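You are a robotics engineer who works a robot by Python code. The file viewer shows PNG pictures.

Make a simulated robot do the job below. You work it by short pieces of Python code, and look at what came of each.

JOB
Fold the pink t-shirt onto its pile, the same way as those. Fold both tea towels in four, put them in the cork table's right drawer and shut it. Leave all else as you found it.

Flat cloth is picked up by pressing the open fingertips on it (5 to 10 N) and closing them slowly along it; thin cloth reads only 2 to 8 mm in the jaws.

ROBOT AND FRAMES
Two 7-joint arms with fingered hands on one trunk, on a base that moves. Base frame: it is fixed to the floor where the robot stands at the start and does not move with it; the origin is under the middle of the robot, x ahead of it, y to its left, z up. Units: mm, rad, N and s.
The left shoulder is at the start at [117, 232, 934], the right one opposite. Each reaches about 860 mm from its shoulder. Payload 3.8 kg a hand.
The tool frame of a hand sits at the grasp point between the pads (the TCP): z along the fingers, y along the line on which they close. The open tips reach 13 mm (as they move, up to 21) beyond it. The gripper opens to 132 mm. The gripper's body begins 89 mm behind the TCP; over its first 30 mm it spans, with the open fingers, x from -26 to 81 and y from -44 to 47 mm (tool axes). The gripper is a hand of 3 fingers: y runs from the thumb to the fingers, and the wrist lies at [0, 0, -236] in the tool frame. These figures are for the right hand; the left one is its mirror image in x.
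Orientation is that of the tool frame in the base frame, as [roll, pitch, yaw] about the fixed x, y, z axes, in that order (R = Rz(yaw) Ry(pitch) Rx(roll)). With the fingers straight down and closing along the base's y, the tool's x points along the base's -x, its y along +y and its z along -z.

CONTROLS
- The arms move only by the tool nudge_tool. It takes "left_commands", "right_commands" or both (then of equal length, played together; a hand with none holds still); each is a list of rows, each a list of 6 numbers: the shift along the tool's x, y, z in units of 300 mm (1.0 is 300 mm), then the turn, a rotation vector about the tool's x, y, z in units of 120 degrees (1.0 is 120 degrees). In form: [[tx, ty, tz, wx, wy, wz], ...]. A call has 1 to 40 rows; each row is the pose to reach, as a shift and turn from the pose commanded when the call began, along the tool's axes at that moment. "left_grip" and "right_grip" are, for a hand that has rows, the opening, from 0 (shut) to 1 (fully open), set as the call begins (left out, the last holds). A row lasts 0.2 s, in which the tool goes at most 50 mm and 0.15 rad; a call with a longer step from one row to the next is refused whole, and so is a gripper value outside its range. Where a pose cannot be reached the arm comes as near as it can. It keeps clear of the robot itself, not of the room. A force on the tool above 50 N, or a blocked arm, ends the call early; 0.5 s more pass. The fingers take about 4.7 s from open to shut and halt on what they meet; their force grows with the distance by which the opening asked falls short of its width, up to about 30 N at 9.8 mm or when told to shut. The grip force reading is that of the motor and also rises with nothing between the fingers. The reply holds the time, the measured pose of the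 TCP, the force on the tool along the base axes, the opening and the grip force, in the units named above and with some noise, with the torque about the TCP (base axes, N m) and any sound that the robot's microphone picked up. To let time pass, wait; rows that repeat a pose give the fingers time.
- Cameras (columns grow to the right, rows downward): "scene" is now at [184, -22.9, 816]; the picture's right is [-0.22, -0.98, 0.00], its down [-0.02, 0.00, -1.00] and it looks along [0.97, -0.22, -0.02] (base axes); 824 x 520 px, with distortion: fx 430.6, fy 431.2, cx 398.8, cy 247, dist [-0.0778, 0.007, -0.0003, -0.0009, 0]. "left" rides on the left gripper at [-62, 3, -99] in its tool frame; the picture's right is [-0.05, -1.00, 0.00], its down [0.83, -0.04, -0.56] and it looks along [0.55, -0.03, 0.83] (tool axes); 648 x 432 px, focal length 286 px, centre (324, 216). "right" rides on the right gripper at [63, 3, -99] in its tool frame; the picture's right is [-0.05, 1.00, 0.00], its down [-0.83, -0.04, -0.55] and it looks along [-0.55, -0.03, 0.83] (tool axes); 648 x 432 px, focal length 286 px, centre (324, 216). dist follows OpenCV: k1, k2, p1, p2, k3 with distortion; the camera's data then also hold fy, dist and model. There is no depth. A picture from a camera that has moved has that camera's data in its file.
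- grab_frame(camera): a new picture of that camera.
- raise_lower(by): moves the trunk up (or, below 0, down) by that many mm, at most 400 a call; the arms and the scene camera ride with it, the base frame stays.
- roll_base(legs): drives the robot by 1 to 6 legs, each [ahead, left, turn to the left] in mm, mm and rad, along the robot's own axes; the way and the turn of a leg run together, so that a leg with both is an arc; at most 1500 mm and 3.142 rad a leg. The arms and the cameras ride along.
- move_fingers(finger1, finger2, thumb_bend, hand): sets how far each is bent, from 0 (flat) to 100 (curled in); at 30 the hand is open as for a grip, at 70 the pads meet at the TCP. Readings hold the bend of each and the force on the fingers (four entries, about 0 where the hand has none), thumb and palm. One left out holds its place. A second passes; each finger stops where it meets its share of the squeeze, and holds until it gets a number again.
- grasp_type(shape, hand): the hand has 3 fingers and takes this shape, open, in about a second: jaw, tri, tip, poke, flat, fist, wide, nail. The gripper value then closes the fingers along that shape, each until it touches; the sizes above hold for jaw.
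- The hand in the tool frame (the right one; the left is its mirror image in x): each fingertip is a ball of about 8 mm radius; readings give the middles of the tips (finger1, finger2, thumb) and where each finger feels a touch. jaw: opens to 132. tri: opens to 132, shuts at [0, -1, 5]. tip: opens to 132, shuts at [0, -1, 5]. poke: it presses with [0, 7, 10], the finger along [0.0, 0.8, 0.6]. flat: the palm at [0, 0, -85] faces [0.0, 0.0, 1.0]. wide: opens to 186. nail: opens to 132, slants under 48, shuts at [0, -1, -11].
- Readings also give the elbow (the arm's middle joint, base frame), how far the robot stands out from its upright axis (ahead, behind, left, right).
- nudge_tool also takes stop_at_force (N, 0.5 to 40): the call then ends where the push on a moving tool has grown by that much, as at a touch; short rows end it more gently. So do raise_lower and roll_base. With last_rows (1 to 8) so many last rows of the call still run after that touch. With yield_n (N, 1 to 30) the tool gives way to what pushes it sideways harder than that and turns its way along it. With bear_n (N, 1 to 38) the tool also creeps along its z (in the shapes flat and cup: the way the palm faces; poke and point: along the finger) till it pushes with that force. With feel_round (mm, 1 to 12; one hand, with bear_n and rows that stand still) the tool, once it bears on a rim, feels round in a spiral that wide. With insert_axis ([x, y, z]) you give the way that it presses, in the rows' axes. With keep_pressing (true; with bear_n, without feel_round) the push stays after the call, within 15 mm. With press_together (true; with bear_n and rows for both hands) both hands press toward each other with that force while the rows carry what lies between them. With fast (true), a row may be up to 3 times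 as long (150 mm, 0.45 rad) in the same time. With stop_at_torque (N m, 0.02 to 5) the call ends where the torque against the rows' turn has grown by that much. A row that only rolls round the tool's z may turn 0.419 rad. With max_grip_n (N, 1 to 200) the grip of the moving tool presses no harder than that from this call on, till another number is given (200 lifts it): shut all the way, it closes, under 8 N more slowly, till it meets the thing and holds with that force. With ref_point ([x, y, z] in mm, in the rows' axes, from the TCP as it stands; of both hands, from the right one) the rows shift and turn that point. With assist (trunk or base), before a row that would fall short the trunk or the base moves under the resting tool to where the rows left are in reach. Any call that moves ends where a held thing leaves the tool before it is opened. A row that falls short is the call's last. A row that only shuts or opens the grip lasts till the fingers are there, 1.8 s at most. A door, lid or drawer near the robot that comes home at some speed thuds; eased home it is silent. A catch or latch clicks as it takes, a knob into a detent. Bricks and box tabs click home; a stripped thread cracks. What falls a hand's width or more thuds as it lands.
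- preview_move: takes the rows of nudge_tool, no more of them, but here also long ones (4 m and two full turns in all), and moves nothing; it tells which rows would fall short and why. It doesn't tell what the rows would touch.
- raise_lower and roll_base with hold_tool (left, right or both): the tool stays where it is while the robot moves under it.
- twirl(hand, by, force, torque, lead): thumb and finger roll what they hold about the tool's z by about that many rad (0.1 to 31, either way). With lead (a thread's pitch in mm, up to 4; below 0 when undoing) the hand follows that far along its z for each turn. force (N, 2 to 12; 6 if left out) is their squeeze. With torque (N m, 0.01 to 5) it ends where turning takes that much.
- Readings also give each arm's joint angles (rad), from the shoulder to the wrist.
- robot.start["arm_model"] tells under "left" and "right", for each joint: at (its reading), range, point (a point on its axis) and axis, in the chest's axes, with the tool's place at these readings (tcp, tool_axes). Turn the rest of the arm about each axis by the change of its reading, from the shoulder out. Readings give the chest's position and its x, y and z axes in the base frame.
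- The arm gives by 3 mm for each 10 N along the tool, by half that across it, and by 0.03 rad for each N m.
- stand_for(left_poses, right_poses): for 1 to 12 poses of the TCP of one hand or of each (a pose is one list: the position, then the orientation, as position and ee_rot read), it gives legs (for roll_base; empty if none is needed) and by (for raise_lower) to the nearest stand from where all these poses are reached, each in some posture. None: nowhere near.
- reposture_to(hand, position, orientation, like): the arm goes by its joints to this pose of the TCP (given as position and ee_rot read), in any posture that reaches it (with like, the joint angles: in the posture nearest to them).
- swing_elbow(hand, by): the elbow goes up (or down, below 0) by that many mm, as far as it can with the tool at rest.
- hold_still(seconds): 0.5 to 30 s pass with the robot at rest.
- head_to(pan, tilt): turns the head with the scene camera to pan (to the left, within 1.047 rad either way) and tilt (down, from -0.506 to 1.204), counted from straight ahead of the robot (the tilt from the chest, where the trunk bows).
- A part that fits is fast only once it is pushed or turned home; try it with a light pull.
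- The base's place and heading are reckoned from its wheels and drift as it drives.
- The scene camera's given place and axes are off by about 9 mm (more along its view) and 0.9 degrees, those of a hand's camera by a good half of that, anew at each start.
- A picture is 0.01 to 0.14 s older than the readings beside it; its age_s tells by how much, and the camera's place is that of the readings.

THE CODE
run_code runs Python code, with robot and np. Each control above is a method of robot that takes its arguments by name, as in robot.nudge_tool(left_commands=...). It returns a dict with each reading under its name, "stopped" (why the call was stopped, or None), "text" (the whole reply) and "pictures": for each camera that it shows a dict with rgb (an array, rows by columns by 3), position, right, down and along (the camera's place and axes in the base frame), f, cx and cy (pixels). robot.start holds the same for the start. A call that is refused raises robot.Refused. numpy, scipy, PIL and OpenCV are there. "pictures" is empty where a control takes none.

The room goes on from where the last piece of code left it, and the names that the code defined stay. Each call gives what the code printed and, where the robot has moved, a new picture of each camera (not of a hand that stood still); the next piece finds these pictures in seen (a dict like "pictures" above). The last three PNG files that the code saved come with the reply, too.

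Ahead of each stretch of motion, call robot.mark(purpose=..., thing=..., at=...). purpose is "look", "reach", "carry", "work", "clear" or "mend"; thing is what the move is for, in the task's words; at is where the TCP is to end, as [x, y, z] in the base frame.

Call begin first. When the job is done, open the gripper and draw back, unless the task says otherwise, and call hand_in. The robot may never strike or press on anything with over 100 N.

Request:
begin()

```text
The code runs in /workdir/runs/start0.
time_s: 0.0
left_position: [431.5, 74.0, 924.8]
left_ee_rot: [-3.135, 0.005, 3.138]
left_wrist_force: [0.0, 0.0, 0.0]
left_moment: [0.0, 0.0, 0.0]
left_finger_gap: 131.8
left_gripper_force: 0.1
left_shape: jaw
left_bend: [30.0, 30.0, 30.0]
left_finger forces: [0.0, 0.1, 0.0, 0.1, 0.1, 0.0]
left_fingertips: [[-13.1, 74.3, 4.9], [12.4, 73.8, 5.3], [0.1, -74.6, 3.6]]
left_joint angles: [2.676, 1.073, -1.323, 1.864, -1.004, 1.747, -0.131]
left_elbow: [368.8, 360.0, 1090.9]
right_position: [426.4, -268.6, 892.4]
right_ee_rot: [-3.138, 0.0, 3.14]
right_wrist_force: [0.0, 0.0, 0.0]
right_moment: [0.0, 0.0, 0.0]
right_finger_gap: 131.8
right_gripper_force: 0.2
right_shape: jaw
right_bend: [30.0, 30.0, 30.0]
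right_finger forces: [0.0, 0.0, 0.1, 0.1, 0.1, 0.0]
right_fingertips: [[11.1, 74.1, 4.8], [-12.4, 74.0, 5.3], [-0.6, -74.4, 4.6]]
right_joint angles: [2.723, 1.656, -1.538, 2.072, 2.087, -1.784, -0.548]
right_elbow: [253.9, -499.9, 1052.1]
trunk travel left (down, up): [-216.0, 266.0]
robot x, y, heading: [1.6, -0.6, 0.001]
stands out: [520.0, 300.0, 420.0, 570.0]
chest position: [71.0, 0.0, 922.3]
chest axes: [[0.7959, 0.0, -0.6055], [0.0, 1.0, 0.0], [0.6055, 0.0, 0.7959]]
head pan, tilt: [-0.223, 0.023]
at 0 s; pictures: scene, right, left
```

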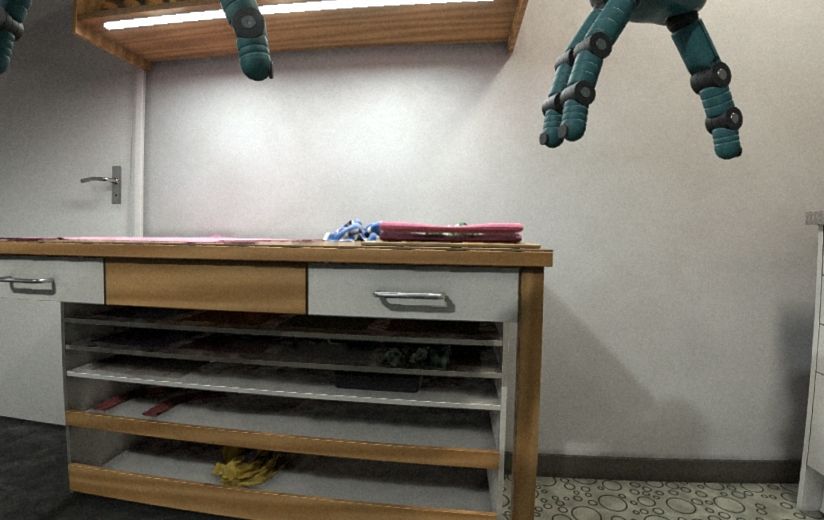

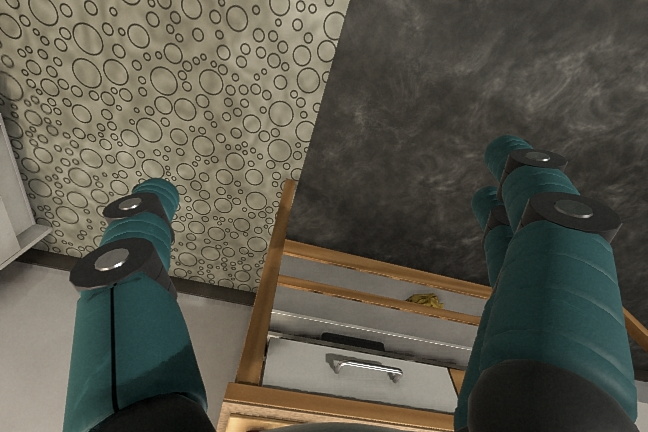

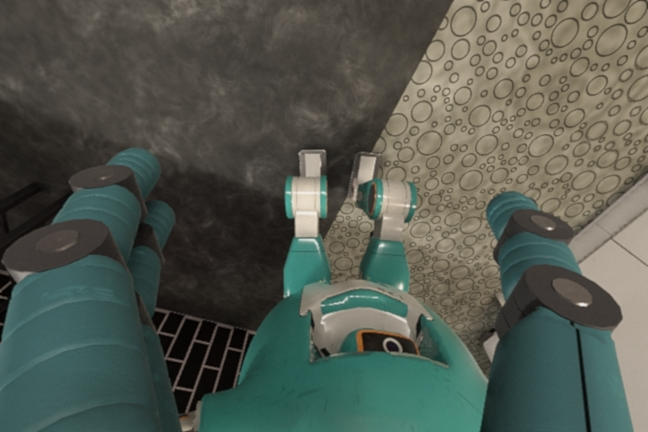

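```python
import json
s=robot.start
for k,v in s.items():
    if k=='pictures':
        for c,p in v.items():
            print(c,{kk:(vv if kk!='rgb' else vv.shape) for kk,vv in p.items()})
    elif k!='text': print(k,v)
print([m for m in dir(robot) if not m.startswith('_')])
```

```text
stopped None
time_s 0.0
left_position [431.5, 74.0, 924.8]
left_ee_rot [-3.135, 0.005, 3.138]
left_wrist_force [0.0, 0.0, 0.0]
left_moment [0.0, 0.0, 0.0]
left_finger_gap 131.8
left_gripper_force 0.1
left_shape jaw
left_bend [30.0, 30.0, 30.0]
left_finger forces [0.0, 0.1, 0.0, 0.1, 0.1, 0.0]
left_fingertips [[-13.1, 74.3, 4.9], [12.4, 73.8, 5.3], [0.1, -74.6, 3.6]]
left_joint angles [2.676, 1.073, -1.323, 1.864, -1.004, 1.747, -0.131]
left_elbow [368.8, 360.0, 1090.9]
right_position [426.4, -268.6, 892.4]
right_ee_rot [-3.138, 0.0, 3.14]
right_wrist_force [0.0, 0.0, 0.0]
right_moment [0.0, 0.0, 0.0]
right_finger_gap 131.8
right_gripper_force 0.2
right_shape jaw
right_bend [30.0, 30.0, 30.0]
right_finger forces [0.0, 0.0, 0.1, 0.1, 0.1, 0.0]
right_fingertips [[11.1, 74.1, 4.8], [-12.4, 74.0, 5.3], [-0.6, -74.4, 4.6]]
right_joint angles [2.723, 1.656, -1.538, 2.072, 2.087, -1.784, -0.548]
right_elbow [253.9, -499.9, 1052.1]
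trunk travel left (down, up) [-216.0, 266.0]
robot x, y, heading [1.6, -0.6, 0.001]
stands out [520.0, 300.0, 420.0, 570.0]
chest position [71.0, 0.0, 922.3]
chest axes [[0.7959, 0.0, -0.6055], [0.0, 1.0, 0.0], [0.6055, 0.0, 0.7959]]
head pan, tilt [-0.223, 0.023]
scene {'position': array([184. , -22.9, 816. ]), 'right': array([-0.2217, -0.9751,  0.    ]), 'down': array([-0.0217,  0.0049, -0.9998]), 'along': array([ 0.9749, -0.2216, -0.0222]), 'f': 430.6, 'cx': 398.8, 'cy': 247.0, 'fy': 431.2, 'dist': array([-0.0778,  0.007 , -0.0003, -0.0009,  0.    ]), 'model': 'radial', 'age_s': 0.09, 'rgb': (520, 824, 3)}
right {'position': array([ 364.5, -265.3,  991.6]), 'right': array([ 0.053 ,  0.9986, -0.0037]), 'down': array([ 0.8307, -0.0421,  0.5553]), 'along': array([ 0.5543, -0.0325, -0.8316]), 'f': 286.3, 'cx': 324.0, 'cy': 216.0, 'age_s': 0.094, 'rgb': (432, 648, 3)}
left {'position': array([ 493.7,   77.4, 1023.6]), 'right': array([ 0.0493, -0.9988,  0.007 ]), 'down': array([-0.8337, -0.0373,  0.551 ]), 'along': array([-0.5501, -0.033 , -0.8345]), 'f': 286.3, 'cx': 324.0, 'cy': 216.0, 'age_s': 0.083, 'rgb': (432, 648, 3)}
arm_model {'left': {'at': [2.67576, 1.07268, -1.32296, 1.86454, -1.00374, 1.7476, -0.13038], 'range': [[-1.15192, 2.96706], [-0.40143, 2.56563], [-2.56563, 2.56563], [0.03491, 2.51327], [-2.86234, 2.86234], [-2.00713, 2.00713], [-3.00197, 3.00197]], 'point': [[20.0, 173.9, 0.0], [29.2, 231.5, 36.9], [60.3, 277.7, 116.0], [135.3, 359.7, 314.6], [144.0, 272.9, 362.8], [141.6, 75.5, 407.5], [175.1, 75.1, 363.9]], 'axis': [[0.0, -0.9553, -0.2955], [-0.8935, -0.1327, 0.4291], [-0.3216, -0.4779, -0.8175], [0.9431, -0.0844, -0.3216], [0.012, 0.9753, -0.2207], [0.7869, 0.127, 0.6038], [-0.6094, 0.0065, 0.7928]], 'slides': [False, False, False, False, False, False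, False], 'tcp': [285.6, 74.0, 220.1], 'tool_axes': [[-0.7928, 0.0031, -0.6094], [0.0064, 1.0, -0.0033], [0.6094, -0.0065, -0.7928]]}, 'right': {'at': [2.72236, 1.65544, -1.53781, 2.07101, 2.08829, -1.78442, -0.54873], 'range': [[-1.15192, 2.96706], [-0.40143, 2.56563], [-2.56563, 2.56563], [0.03491, 2.51327], [-2.86234, 2.86234], [-2.00713, 2.00713], [-3.00197, 3.00197]], 'point': [[20.0, -173.9, 0.0], [28.3, -231.4, 37.3], [36.7, -316.1, 83.2], [67.2, -499.7, 214.2], [101.4, -436.4, 283.2], [158.2, -267.7, 379.4], [191.4, -267.9, 335.6]], 'axis': [[0.0, -0.9553, 0.2955], [0.9134, -0.1203, -0.3889], [0.087, -0.8756, 0.4751], [-0.9261, 0.1047, 0.3625], [0.2805, 0.8337, 0.4756], [0.6775, -0.523, 0.5172], [0.605, -0.0037, -0.7962]], 'slides': [False, False, False, False, False, False, False], 'tcp': [301.1, -268.5, 191.3], 'tool_axes': [[-0.7962, 0.0017, -0.605], [0.0036, 1.0, -0.0019], [0.605, -0.0037, -0.7962]]}}
['Refused', 'start']
at 0 s; pictures: none, as the robot has not moved
```

```python
import cv2
from PIL import Image
from scipy.spatial.transform import Rotation as Rot
ST={}
def upd(r):
    ST.update({k:v for k,v in r.items() if k not in('pictures','text')}); return r
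upd(robot.start)
def brief(r=None):
    for k in ['stopped','time_s','left_position','left_ee_rot','left_wrist_force','left_finger_gap','right_position','right_ee_rot','right_wrist_force','right_finger_gap','robot x, y, heading','chest position','trunk travel left (down, up)','head pan, tilt']:
        print(k,ST.get(k),end=' | ')
    print()
robot.mark(purpose="look",thing="table with the t-shirt and tea towels",at=[431,74,1190])
r=upd(robot.raise_lower(by=266)); print(r['text'])
```

```text
time_s: 3.8
left_position: [432.9, 73.7, 1187.8]
left_ee_rot: [-3.136, 0.0, 3.136]
left_wrist_force: [0.0, -0.4, 0.5]
left_moment: [0.07, 0.0, 0.0]
left_finger_gap: 131.8
left_gripper_force: 0.1
left_shape: jaw
left_bend: [30.0, 30.0, 30.0]
left_finger forces: [0.0, 0.0, 0.1, 0.0, 0.1, 0.1]
left_fingertips: [[-13.1, 74.3, 4.9], [12.4, 73.8, 5.3], [0.1, -74.6, 3.6]]
left_joint angles: [1.916, 0.801, -1.07, 1.52, -1.237, 1.897, -0.347]
left_elbow: [312.8, 328.0, 1318.1]
right_position: [428.1, -268.9, 1155.8]
right_ee_rot: [-3.14, -0.003, 3.142]
right_wrist_force: [0.1, -0.3, -0.2]
right_moment: [0.05, 0.03, 0.0]
right_finger_gap: 131.8
right_gripper_force: 0.0
right_shape: jaw
right_bend: [30.0, 30.0, 30.0]
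right_finger forces: [0.1, 0.0, 0.1, 0.0, 0.0, 0.1]
right_fingertips: [[11.1, 74.1, 4.8], [-12.4, 74.0, 5.3], [-0.6, -74.4, 4.6]]
right_joint angles: [1.634, 1.265, -0.932, 1.726, 1.861, -1.941, -0.661]
right_elbow: [237.0, -468.0, 1278.1]
trunk travel left (down, up): [-482.0, 0.0]
robot x, y, heading: [1.8, -0.6, 0.001]
stands out: [520.0, 280.0, 400.0, 540.0]
chest position: [-17.2, -0.2, 1183.5]
chest axes: [[0.9926, 0.0, -0.1211], [0.0, 1.0, 0.0], [0.1211, 0.0, 0.9926]]
head pan, tilt: [-0.223, 0.023]
at 4 s; pictures: scene, right, left
```

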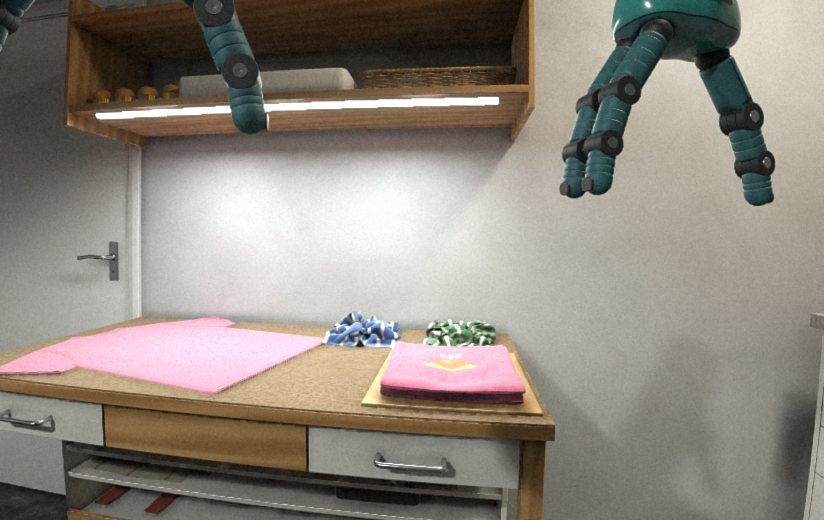

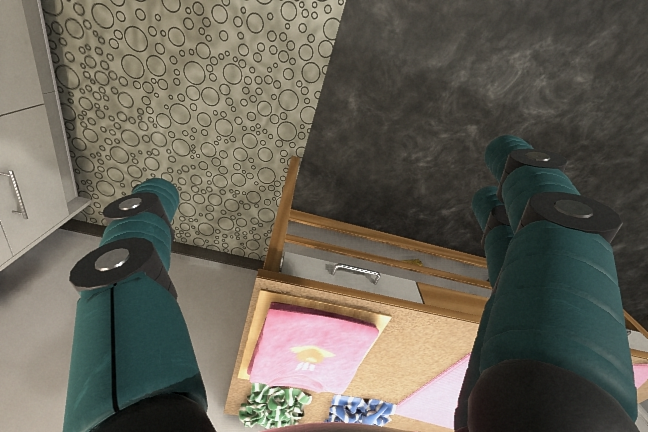

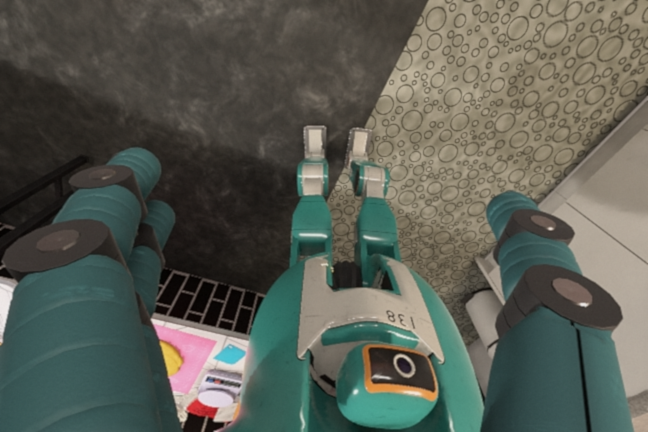

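```python
print({k:v for k,v in seen['scene'].items() if k!='rgb'})
PICS={}
def keep(name,p):
    PICS[name]=p; Image.fromarray(p['rgb']).save(name+'.png'); return p
keep('s1',seen['scene']); keep('r1',seen['right'])
robot.mark(purpose="look",thing="table with the t-shirt and tea towels",at=[433,74,1188])
r=upd(robot.head_to(pan=0.1,tilt=0.35)); print(r['text'][-400:])
```

```text
{'position': array([ 209.6,  -22.9, 1114.5]), 'right': array([-2.217e-01, -9.751e-01,  1.000e-04]), 'down': array([-0.0223,  0.0049, -0.9997]), 'along': array([ 0.9749, -0.2216, -0.0228]), 'f': 430.6, 'cx': 398.8, 'cy': 247.0, 'fy': 431.2, 'dist': array([-0.0778,  0.007 , -0.0003, -0.0009,  0.    ]), 'model': 'radial', 'age_s': 0.077}
, [-0.6, -74.4, 4.6]]
right_joint angles: [1.637, 1.267, -0.93, 1.73, 1.862, -1.941, -0.658]
right_elbow: [236.1, -467.9, 1278.8]
trunk travel left (down, up): [-482.0, 0.0]
robot x, y, heading: [1.6, -0.6, 0.001]
stands out: [520.0, 280.0, 400.0, 540.0]
chest position: [-18.2, -0.1, 1183.6]
chest axes: [[0.9927, 0.0, -0.1202], [0.0, 1.0, 0.0], [0.1202, 0.0, 0.9927]]
head pan, tilt: [0.098, 0.349]
at 5 s; pictures: scene, s1.png, r1.png
```

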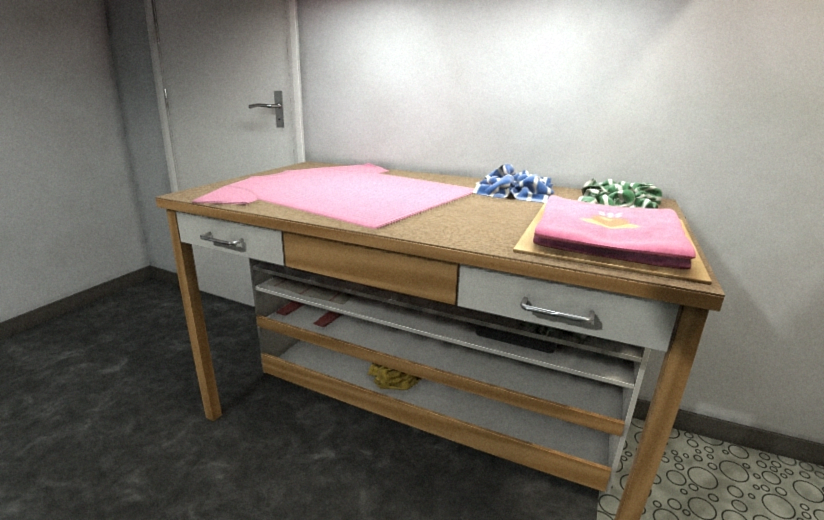

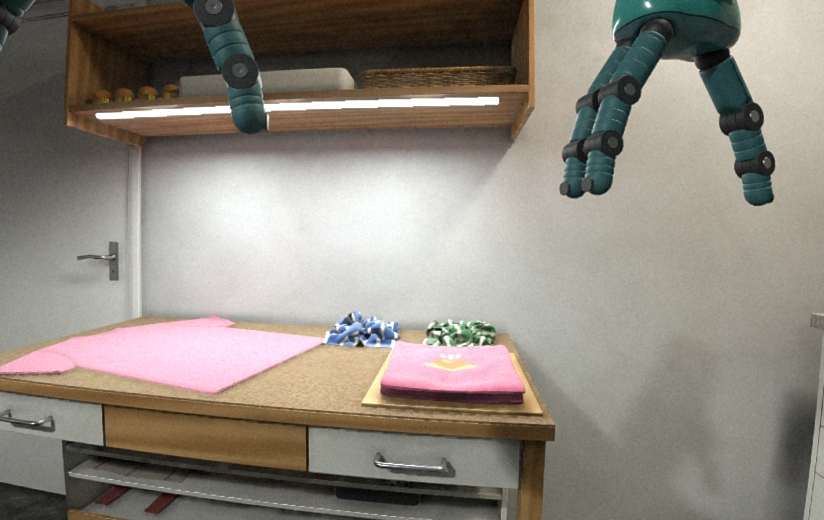

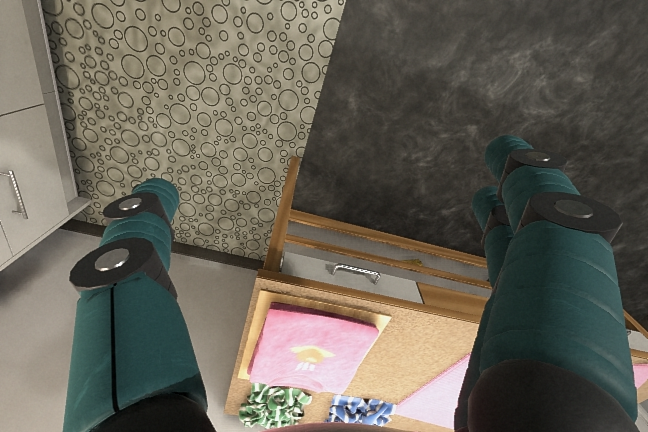

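```python
import pickle
def keep(name,p):
    PICS[name]=p; pickle.dump(PICS,open('pics.pkl','wb')); return p
keep('s2',seen['scene']); keep('s0',robot.start['pictures']['scene']); keep('r0',robot.start['pictures']['right'])
def Kd(p):
    K=np.array([[p['f'],0,p['cx']],[0,p.get('fy',p['f']),p['cy']],[0,0,1.]])
    d=np.array(p.get('dist',np.zeros(5)),float); return K,d
def Rc(p):
    R=np.array([p['right'],p['down'],p['along']],float).T
    u,_,vt=np.linalg.svd(R); return u@vt
def ray(p,uv):
    K,d=Kd(p)
    n=cv2.undistortPointsIter(np.array(uv,float).reshape(-1,1,2),K,d,None,None,(cv2.TERM_CRITERIA_COUNT|cv2.TERM_CRITERIA_EPS,50,1e-9)).reshape(-1,2)
    v=np.c_[n,np.ones(len(n))]@Rc(p).T
    return v/np.linalg.norm(v,axis=1,keepdims=True)
def onz(p,uv,z):
    v=ray(p,uv); o=np.array(p['position'],float)
    P=o+v*((z-o[2])/v[:,2:3]); return P if len(P)>1 else P[0]
def proj(p,P):
    K,d=Kd(p); P=np.array(P,float).reshape(-1,3)
    c=(P-np.array(p['position']))@Rc(p)
    x=c[:,0]/c[:,2]; y=c[:,1]/c[:,2]; r2=x*x+y*y
    k=1+d[0]*r2+d[1]*r2*r2+d[4]*r2**3
    xd=x*k+2*d[2]*x*y+d[3]*(r2+2*x*x); yd=y*k+d[2]*(r2+2*y*y)+2*d[3]*x*y
    uv=np.c_[K[0,0]*xd+K[0,2],K[1,1]*yd+K[1,2]]
    uv[(c[:,2]<1)|(r2>4)]=-1e4
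    return uv
def tri(obs):
    A=np.zeros((3,3));b=np.zeros(3);L=[]
    for p,uv in obs:
        v=ray(p,uv)[0];o=np.array(p['position'],float);M=np.eye(3)-np.outer(v,v);A+=M;b+=M@o;L.append((M,o))
    X=np.linalg.solve(A,b); return X.round(1),[round(float(np.linalg.norm(M@(X-o))),1) for M,o in L]
def crop(p,x0,y0,x1,y1,s=3,name='c.png',gamma=1.0):
    im=p['rgb'][y0:y1,x0:x1]
    if gamma!=1: im=(255*(im/255.)**gamma).astype(np.uint8)
    im=cv2.resize(im,None,fx=s,fy=s,interpolation=cv2.INTER_CUBIC)
    step=10 if (x1-x0)<120 else (20 if (x1-x0)<300 else 50)
    for x in range((x0//step+1)*step,x1,step):
        X=int((x-x0+.5)*s); cv2.line(im,(X,0),(X,6),(255,255,0),1); cv2.putText(im,str(x),(X-12,18),0,0.35,(255,255,0),1)
    for y in range((y0//step+1)*step,y1,step):
        Y=int((y-y0+.5)*s); cv2.line(im,(0,Y),(6,Y),(255,255,0),1); cv2.putText(im,str(y),(8,Y+4),0,0.35,(255,255,0),1)
    Image.fromarray(im).save(name)
s0,s1,s2,r0,r1=[PICS[k] for k in ['s0','s1','s2','r0','r1']]
print('front right top',tri([(s0,(553,251)),(s1,(555,427)),(s2,(724,295)),(r1,(258,270))]))
print('front right top',tri([(s0,(553,251)),(s1,(555,427)),(s2,(724,295))]))
crop(s2,140,140,480,280,4,'a.png'); crop(s2,450,140,740,340,4,'b.png'); crop(r1,210,240,480,432,4,'c.png')
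```

```text
front right top (array([ 818.2, -431. ,  795.7]), [2.2, 7.9, 3.7, 10.7])
front right top (array([ 834.6, -438.4,  792.8]), [2.1, 2.9, 1.8])
at 5 s; pictures: a.png, b.png, c.png
```

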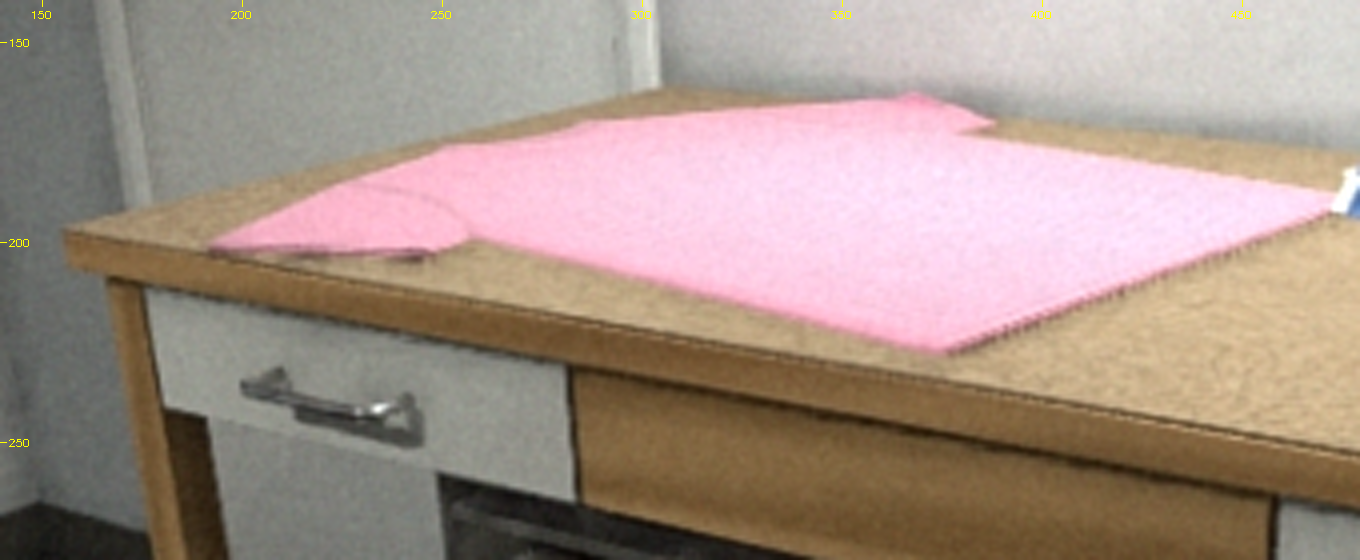

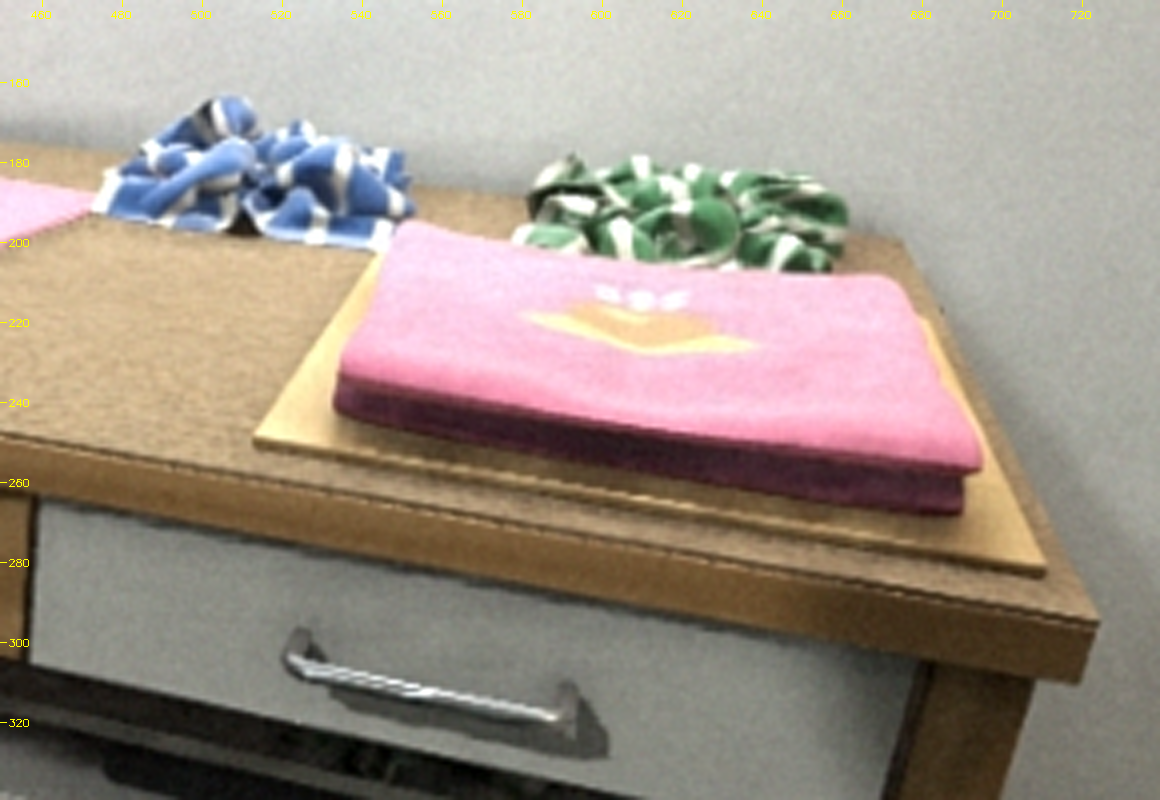

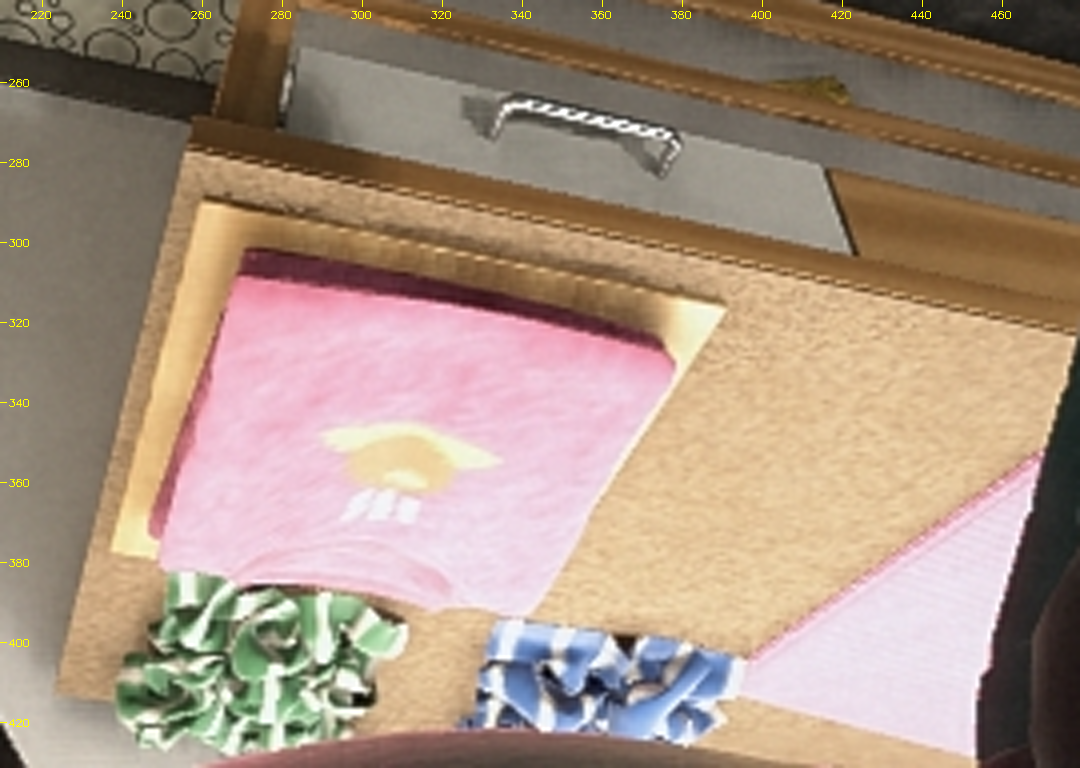

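```python
print('front right top',tri([(s0,(553,251)),(s1,(555,427)),(s2,(724,295)),(r1,(256,277))]))
print('board FR',tri([(s1,(543,413)),(s2,(711,281)),(r1,(260,290))]))
print('board FL',tri([(s1,(361,403)),(s2,(513,248.5)),(r1,(391,316))]))
print('shirt hem far',tri([(s1,(324,340)),(s2,(474,190)),(r1,(392,410))]))
print('shirt hem near',tri([(s0,(215,241)),(s1,(217,391)),(s2,(374,226))]))
def top(p,z,x0,x1,y0,y1,s=1.0,grid=100,T=None):
    # image: up = +x, right = -y ; T maps table coords to base
    xs=np.arange(x1,x0,-1/s); ys=np.arange(y1,y0,-1/s)
    X,Y=np.meshgrid(xs,ys,indexing='ij')
    P=np.c_[X.ravel(),Y.ravel(),np.full(X.size,z,float)]
    if T is not None: P=T(P)
    uv=proj(p,P).reshape(len(xs),len(ys),2).astype(np.float32)
    im=cv2.remap(p['rgb'],uv[...,0],uv[...,1],cv2.INTER_CUBIC)
    if grid:
        ov=im.copy()
        for x in np.arange(np.ceil(x0/grid)*grid,x1,grid):
            v=int(round((x1-x)*s)); cv2.line(ov,(0,v),(im.shape[1],v),(0,255,255),1)
        for y in np.arange(np.ceil(y0/grid)*grid,y1,grid):
            u=int(round((y1-y)*s)); cv2.line(ov,(u,0),(u,im.shape[0]),(0,255,255),1)
        im=cv2.addWeighted(ov,0.35,im,0.65,0)
        for x in np.arange(np.ceil(x0/grid)*grid,x1,grid):
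            v=int(round((x1-x)*s)); cv2.putText(im,str(int(x)),(2,v-2),0,0.4,(255,255,0),1)
        for y in np.arange(np.ceil(y0/grid)*grid,y1,grid):
            u=int(round((y1-y)*s)); cv2.putText(im,str(int(y)),(u+2,12),0,0.4,(255,255,0),1)
    return im
def show(im,name='a.png'): Image.fromarray(im).save(name)
show(top(s2,795,700,2000,-700,1200,0.7),'a.png')
show(top(r1,795,700,1700,-700,500,0.8),'b.png')
```

```text
front right top (array([ 835.6, -441.2,  791.6]), [1.3, 4.6, 2.0, 5.4])
board FR (array([ 870.2, -437.7,  800.2]), [5.4, 2.1, 5.1])
board FL (array([ 971.5, -128.7,  807.9]), [6.5, 2.0, 6.4])
shirt hem far (array([1475.5,  -88.5,  807.3]), [6.6, 3.0, 3.9])
shirt hem near (array([1091.8,  147. ,  808.5]), [0.7, 4.4, 5.1])
at 5 s; pictures: a.png, b.png
```

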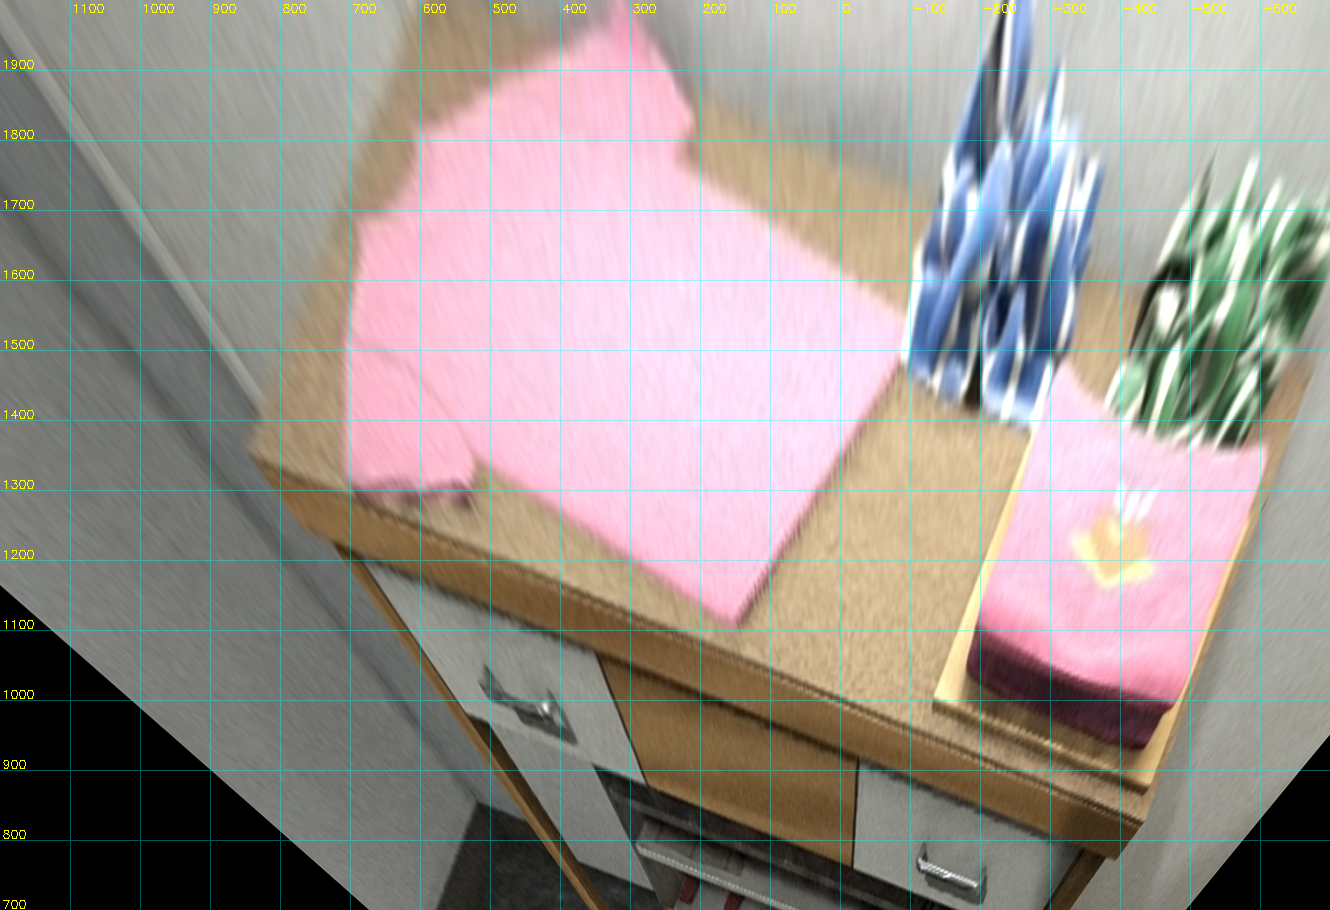

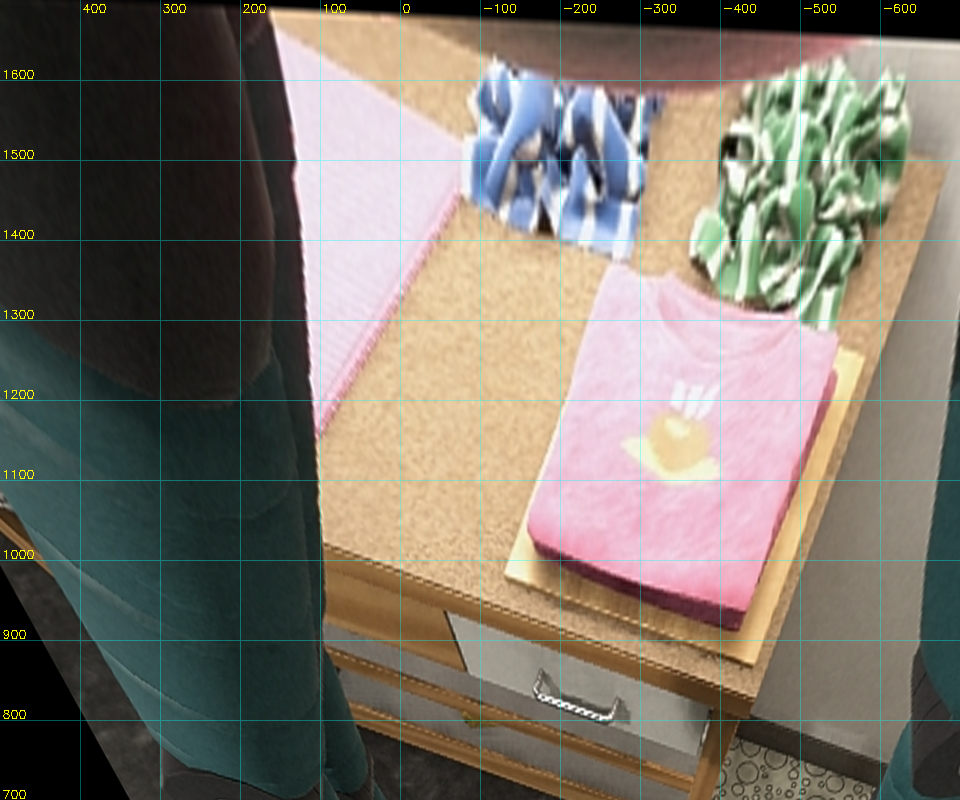

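```python
l0=keep('l0',robot.start['pictures']['left'])
r=robot.grab_frame(camera='left'); l1=keep('l1',r['pictures']['left'])
print({k:v for k,v in l1.items() if k!='rgb'})
crop(l0,220,120,480,432,3,'a.png'); crop(l1,220,100,480,432,3,'b.png')
print('shelf L corner',tri([(s0,(75,35)),(s1,(67,125))]))
print('shelf back L',tri([(s0,(146,70)),(s1,(143,147))]))
print('shelf back R',tri([(s0,(511,52)),(s1,(514,142))]))
print('light L',tri([(s0,(105,27)),(s1,(97,116))]))
print('light R',tri([(s0,(492,0)),(s1,(499,101))]))
print('toe',onz(l1,(315,126),20),onz(l0,(313,150),20))
crop(s0,300,200,570,330,5,'c.png')
```

```text
{'position': array([ 494. ,   77. , 1288.7]), 'right': array([ 0.047 , -0.9989,  0.0059]), 'down': array([-0.8335, -0.0359,  0.5515]), 'along': array([-0.5506, -0.0309, -0.8342]), 'f': 286.3, 'cx': 324.0, 'cy': 216.0, 'age_s': 0.087}
shelf L corner (array([1683.8,  698. , 1463.8]), [1.6, 1.6])
shelf back L (array([1933.5,  557.1, 1448.7]), [1.2, 1.2])
shelf back R (array([1445. , -679. , 1414.5]), [2.6, 2.6])
light L (array([1681.2,  607.2, 1493.5]), [2.5, 2.5])
light R (array([1288.6, -546.4, 1485.6]), [2.3, 2.3])
toe [128.78135355  91.88967871  20.        ] [118.28079858  91.98012715  20.        ]
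at 5 s; pictures: a.png, b.png, c.png
```

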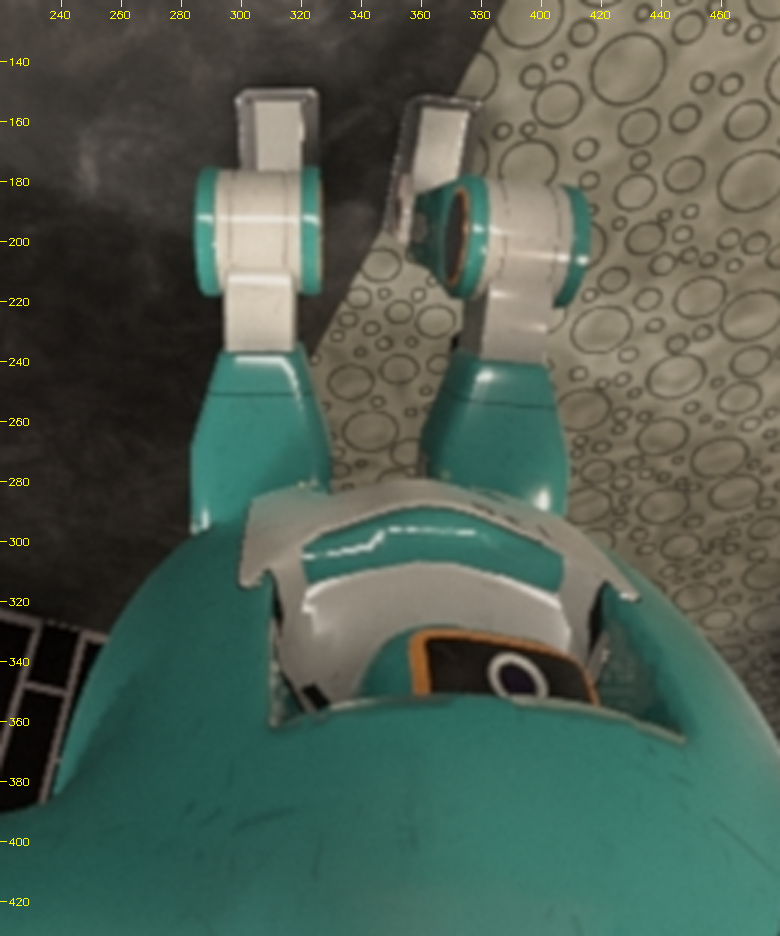

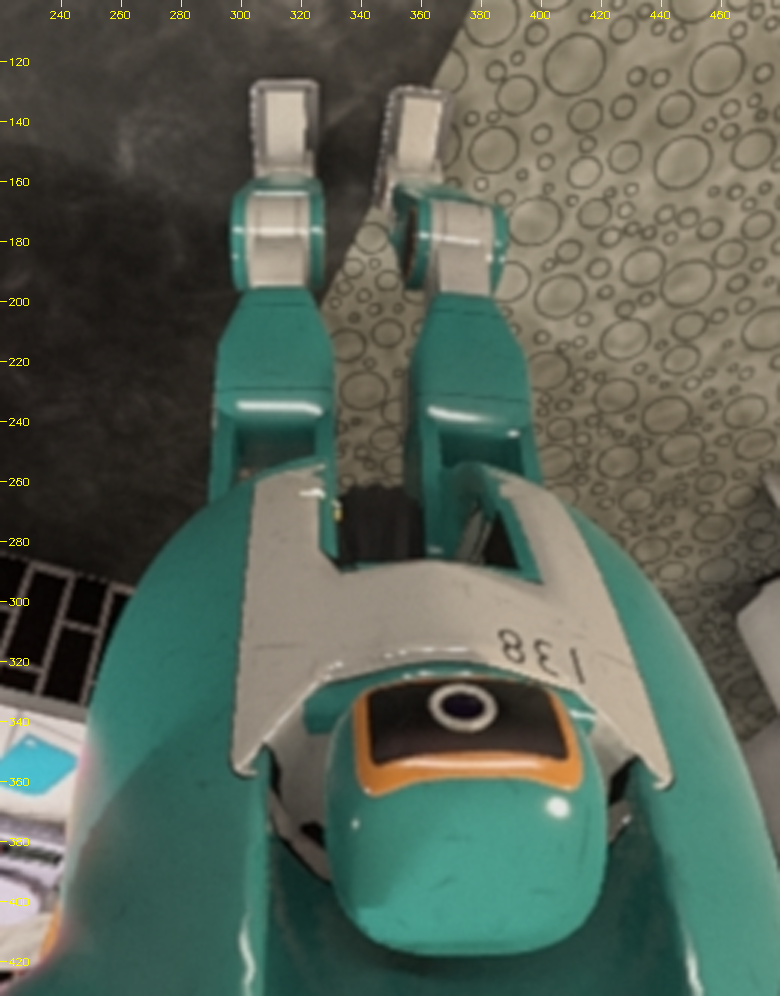

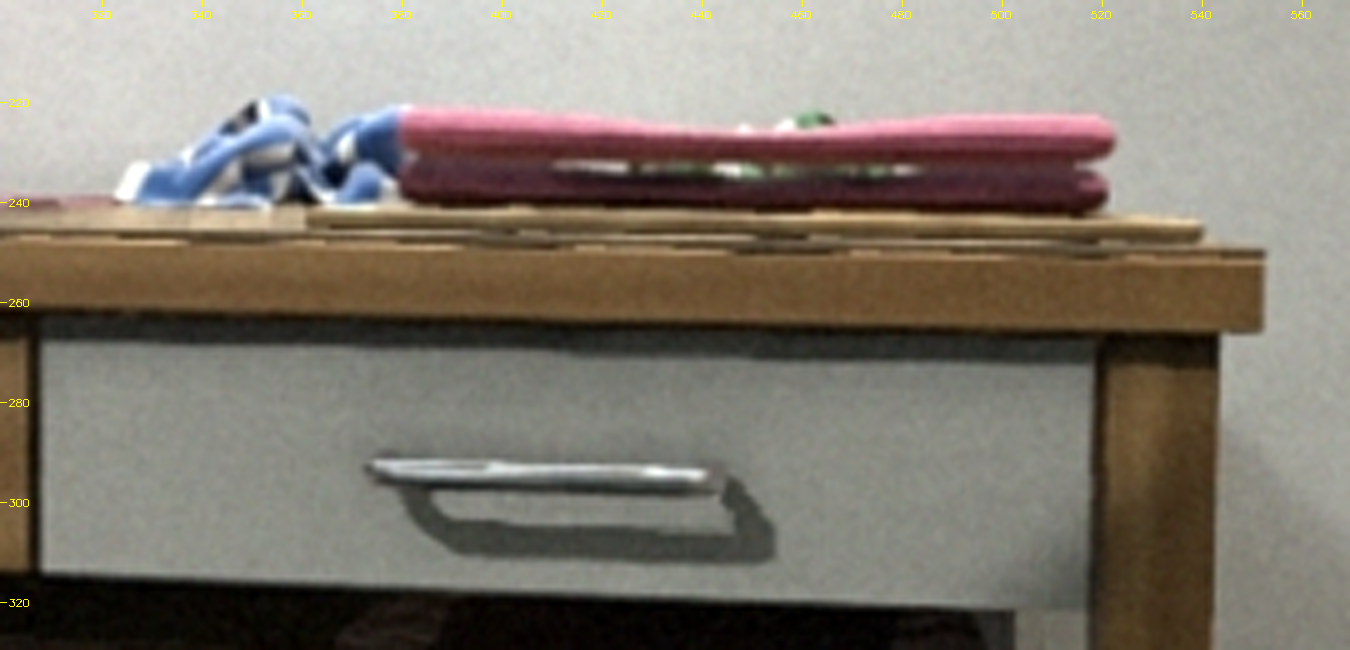

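```python
def tochest(p,cp,ax):
    A=np.array(ax,float); q=dict(p); q['position']=A@(np.array(p['position'])-np.array(cp))
    for k in('right','down','along'): q[k]=A@np.array(p[k])
    return q
c0=tochest(l0,robot.start['chest position'],robot.start['chest axes']); c1=tochest(l1,ST['chest position'],ST['chest axes'])
A1=np.array(ST['chest axes']); C1=np.array(ST['chest position'])
for nm,a,b in [('plateL',(303,314),(303,357)),('plateR',(431,318),(443,360)),('138',(400,291),(400,318)),('notch',(362,288),(362,321))]:
    X,e=tri([(c0,a),(c1,b)]); print(nm,X,e,(C1+X@A1).round())
for nm,uv in [('belly',(350,288)),('bellylow',(325,254)),('thigh',(312,235)),('knee',(312,160))]:
    print(nm,[onz(l1,uv,z).round() for z in (1000,900,800,700,500,400)])
print('knee l0',[onz(l0,(305,175),z).round() for z in (500,400,300)])
# knee width gives range
for p,(u0,u1,v) in ((l1,(297,328,178)),(l0,(285,327,195))):
    for z in (300,350,400,450,500): print(z,(onz(p,(u0,v),z)).round(),(onz(p,(u1,v),z)).round())
for z in (795,800,805):
    a=onz(s2,(724,295),z); b=onz(s2,(156,197.5),z); c=onz(s2,(675,199),z); d=onz(s2,(305,161),z)
    print(z,a.round(),b.round(),c.round(),d.round(),np.degrees(np.arctan2(b[0]-a[0],b[1]-a[1])),np.degrees(np.arctan2(c[1]-a[1],c[0]-a[0])),np.linalg.norm(b-a),np.linalg.norm(c-a))
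```

```text
plateL [160.1  87.6 -88.7] [1.2, 1.2] [ 130.   88. 1076.]
plateR [ 159.  -100.6  -89.5] [0.6, 0.6] [ 129. -101. 1076.]
138 [ 188.5  -57.4 -131.9] [8.3, 8.3] [ 153.  -58. 1030.]
notch [ 194.     3.  -120.1] [4.7, 4.7] [ 160.    3. 1041.]
belly [array([ 180.,   23., 1000.]), array([ 71.,   4., 900.]), array([-38., -15., 800.]), array([-146.,  -34.,  700.]), array([-364.,  -71.,  500.]), array([-473.,  -90.,  400.])]
bellylow [array([ 243.,   62., 1000.]), array([156.,  57., 900.]), array([ 69.,  52., 800.]), array([-17.,  47., 700.]), array([-191.,   36.,  500.]), array([-278.,   31.,  400.])]
thigh [array([ 274.,   80., 1000.]), array([198.,  81., 900.]), array([122.,  82., 800.]), array([ 45.,  83., 700.]), array([-107.,   86.,  500.]), array([-183.,   87.,  400.])]
knee [array([ 375.,   83., 1000.]), array([333.,  84., 900.]), array([292.,  86., 800.]), array([251.,  88., 700.]), array([168.,  92., 500.]), array([127.,  94., 400.])]
knee l0 [array([245., 100., 500.]), array([198., 104., 400.]), array([150., 108., 300.])]
300 [ 10. 151. 300.] [ 15.  33. 300.]
350 [ 35. 147. 350.] [ 39.  36. 350.]
400 [ 59. 144. 400.] [ 64.  38. 400.]
450 [ 83. 140. 450.] [ 88.  40. 450.]
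500 [108. 136. 500.] [112.  42. 500.]
300 [ 84. 165. 300.] [ 90.  44. 300.]
350 [113. 159. 350.] [118.  46. 350.]
400 [141. 153. 400.] [146.  48. 400.]
450 [169. 147. 450.] [173.  51. 450.]
500 [197. 141. 500.] [201.  53. 500.]
795 [ 826. -432.  795.] [1342.  835.  795.] [1478. -679.  795.] [2030.  596.  795.] 22.148378863995358 -20.698434874804995 1368.5204590812596 696.9178192514795
800 [ 815. -425.  800.] [1322.  821.  800.] [1455. -667.  800.] [1998.  586.  800.] 22.148378863995347 -20.698434874805002 1344.5365744145706 684.7040474454599
805 [ 804. -417.  805.] [1302.  806.  805.] [1433. -655.  805.] [1966.  576.  805.] 22.14837886399535 -20.698434874804992 1320.552689747882 672.4902756394404
at 5 s; pictures: none, as the robot has not moved
```

```python
def leg_to(x,y,h):
    x0,y0,h0=ST['robot x, y, heading']
    d=np.array([x-x0,y-y0]); c,s=np.cos(h0),np.sin(h0); d=np.array([c*d[0]+s*d[1],-s*d[0]+c*d[1]])
    th=(h-h0+np.pi)%(2*np.pi)-np.pi
    if abs(th)>1e-4:
        V=np.array([[np.sin(th),-(1-np.cos(th))],[1-np.cos(th),np.sin(th)]])/th; d=np.linalg.solve(V,d)
    return [float(d[0]),float(d[1]),float(th)]
TF={'o':np.array([825.,-435.]),'a':np.radians(-21.2)}
def Rz(a): return Rot.from_euler('z',a).as_matrix()
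def T2B(P):
    P=np.array(P,float); return P@Rz(TF['a']).T+np.r_[TF['o'],0]
def B2T(P):
    P=np.array(P,float); return (P-np.r_[TF['o'],0])@Rz(TF['a'])
g=T2B([-235,920,0]); leg=leg_to(g[0],g[1],TF['a']); print(g,leg)
robot.mark(purpose="reach",thing="pink t-shirt",at=T2B([195,990,1188]).tolist())
r=upd(robot.roll_base(legs=[leg])); brief(); print(r['stands out'])
```

```text
[938.59851119 507.71967109   0.        ] [832.6058408732137, 675.4610212424403, -0.3710098014227978]
stopped None | time_s 11.5 | left_position [1367.9, 428.0, 1191.1] | left_ee_rot [-3.136, 0.007, 2.77] | left_wrist_force [0.0, 0.2, 0.2] | left_finger_gap 131.8 | right_position [1240.8, 110.8, 1158.5] | right_ee_rot [-3.14, 0.002, 2.775] | right_wrist_force [0.0, -0.1, 0.0] | right_finger_gap 131.8 | robot x, y, heading [939.4, 512.4, -0.367] | chest position [921.9, 520.8, 1183.7] | trunk travel left (down, up) [-482.0, 0.0] | head pan, tilt [0.098, 0.349] | 
[520.0, 280.0, 400.0, 540.0]
at 11 s; pictures: scene, right, left
```

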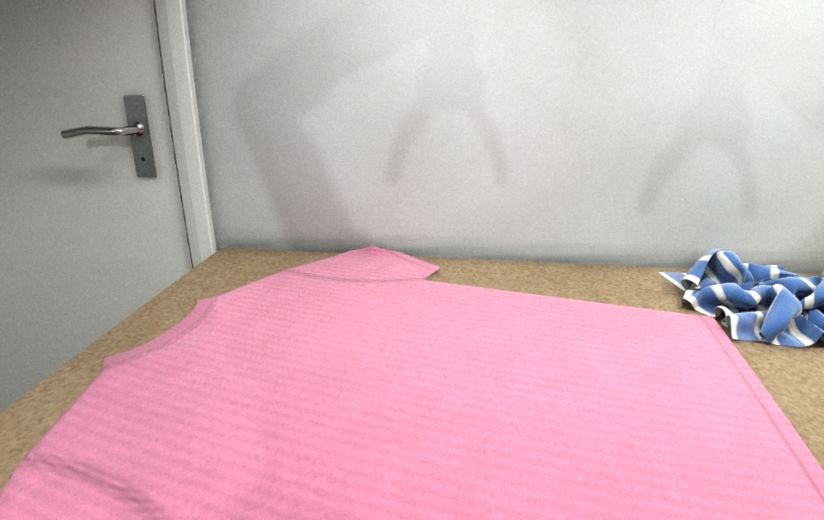

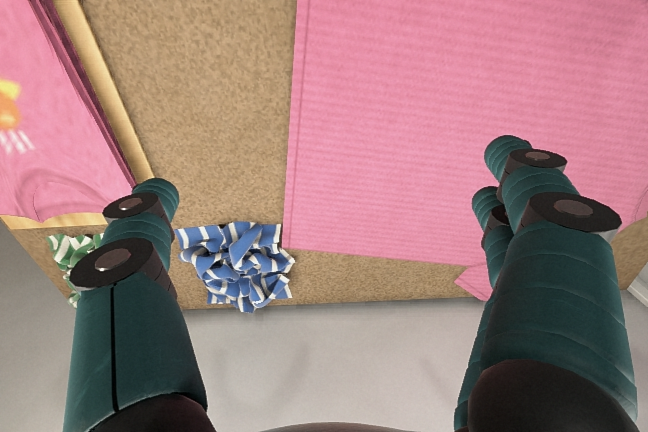

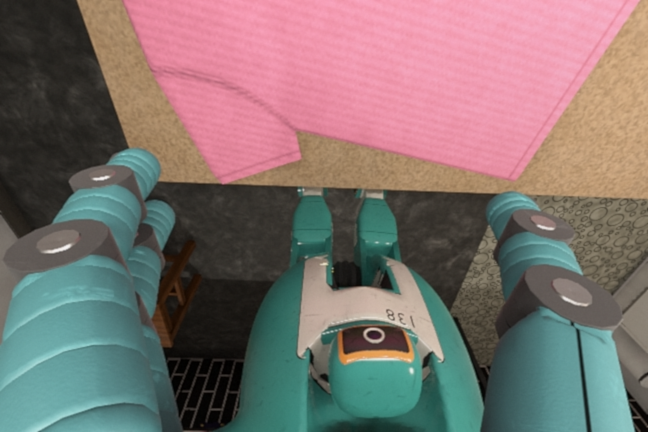

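```python
s3=keep('s3',seen['scene']); r3=keep('r3',seen['right']); l3=keep('l3',seen['left'])
robot.mark(purpose="look",thing="pink t-shirt",at=ST['left_position'])
r=upd(robot.head_to(pan=0.0,tilt=0.8))
s4=keep('s4',r['pictures']['scene'] if r['pictures'] else robot.grab_frame(camera='scene')['pictures']['scene'])
def ttop(p,z=800,u0=-100,u1=800,v0=-50,v1=1450,s=0.8,grid=100): return top(p,z,u0,u1,v0,v1,s,grid,T2B)
show(ttop(r3),'a.png'); show(ttop(l3),'b.png'); show(ttop(s4),'c.png')
```

```text
at 13 s; pictures: scene, a.png, b.png, c.png
```

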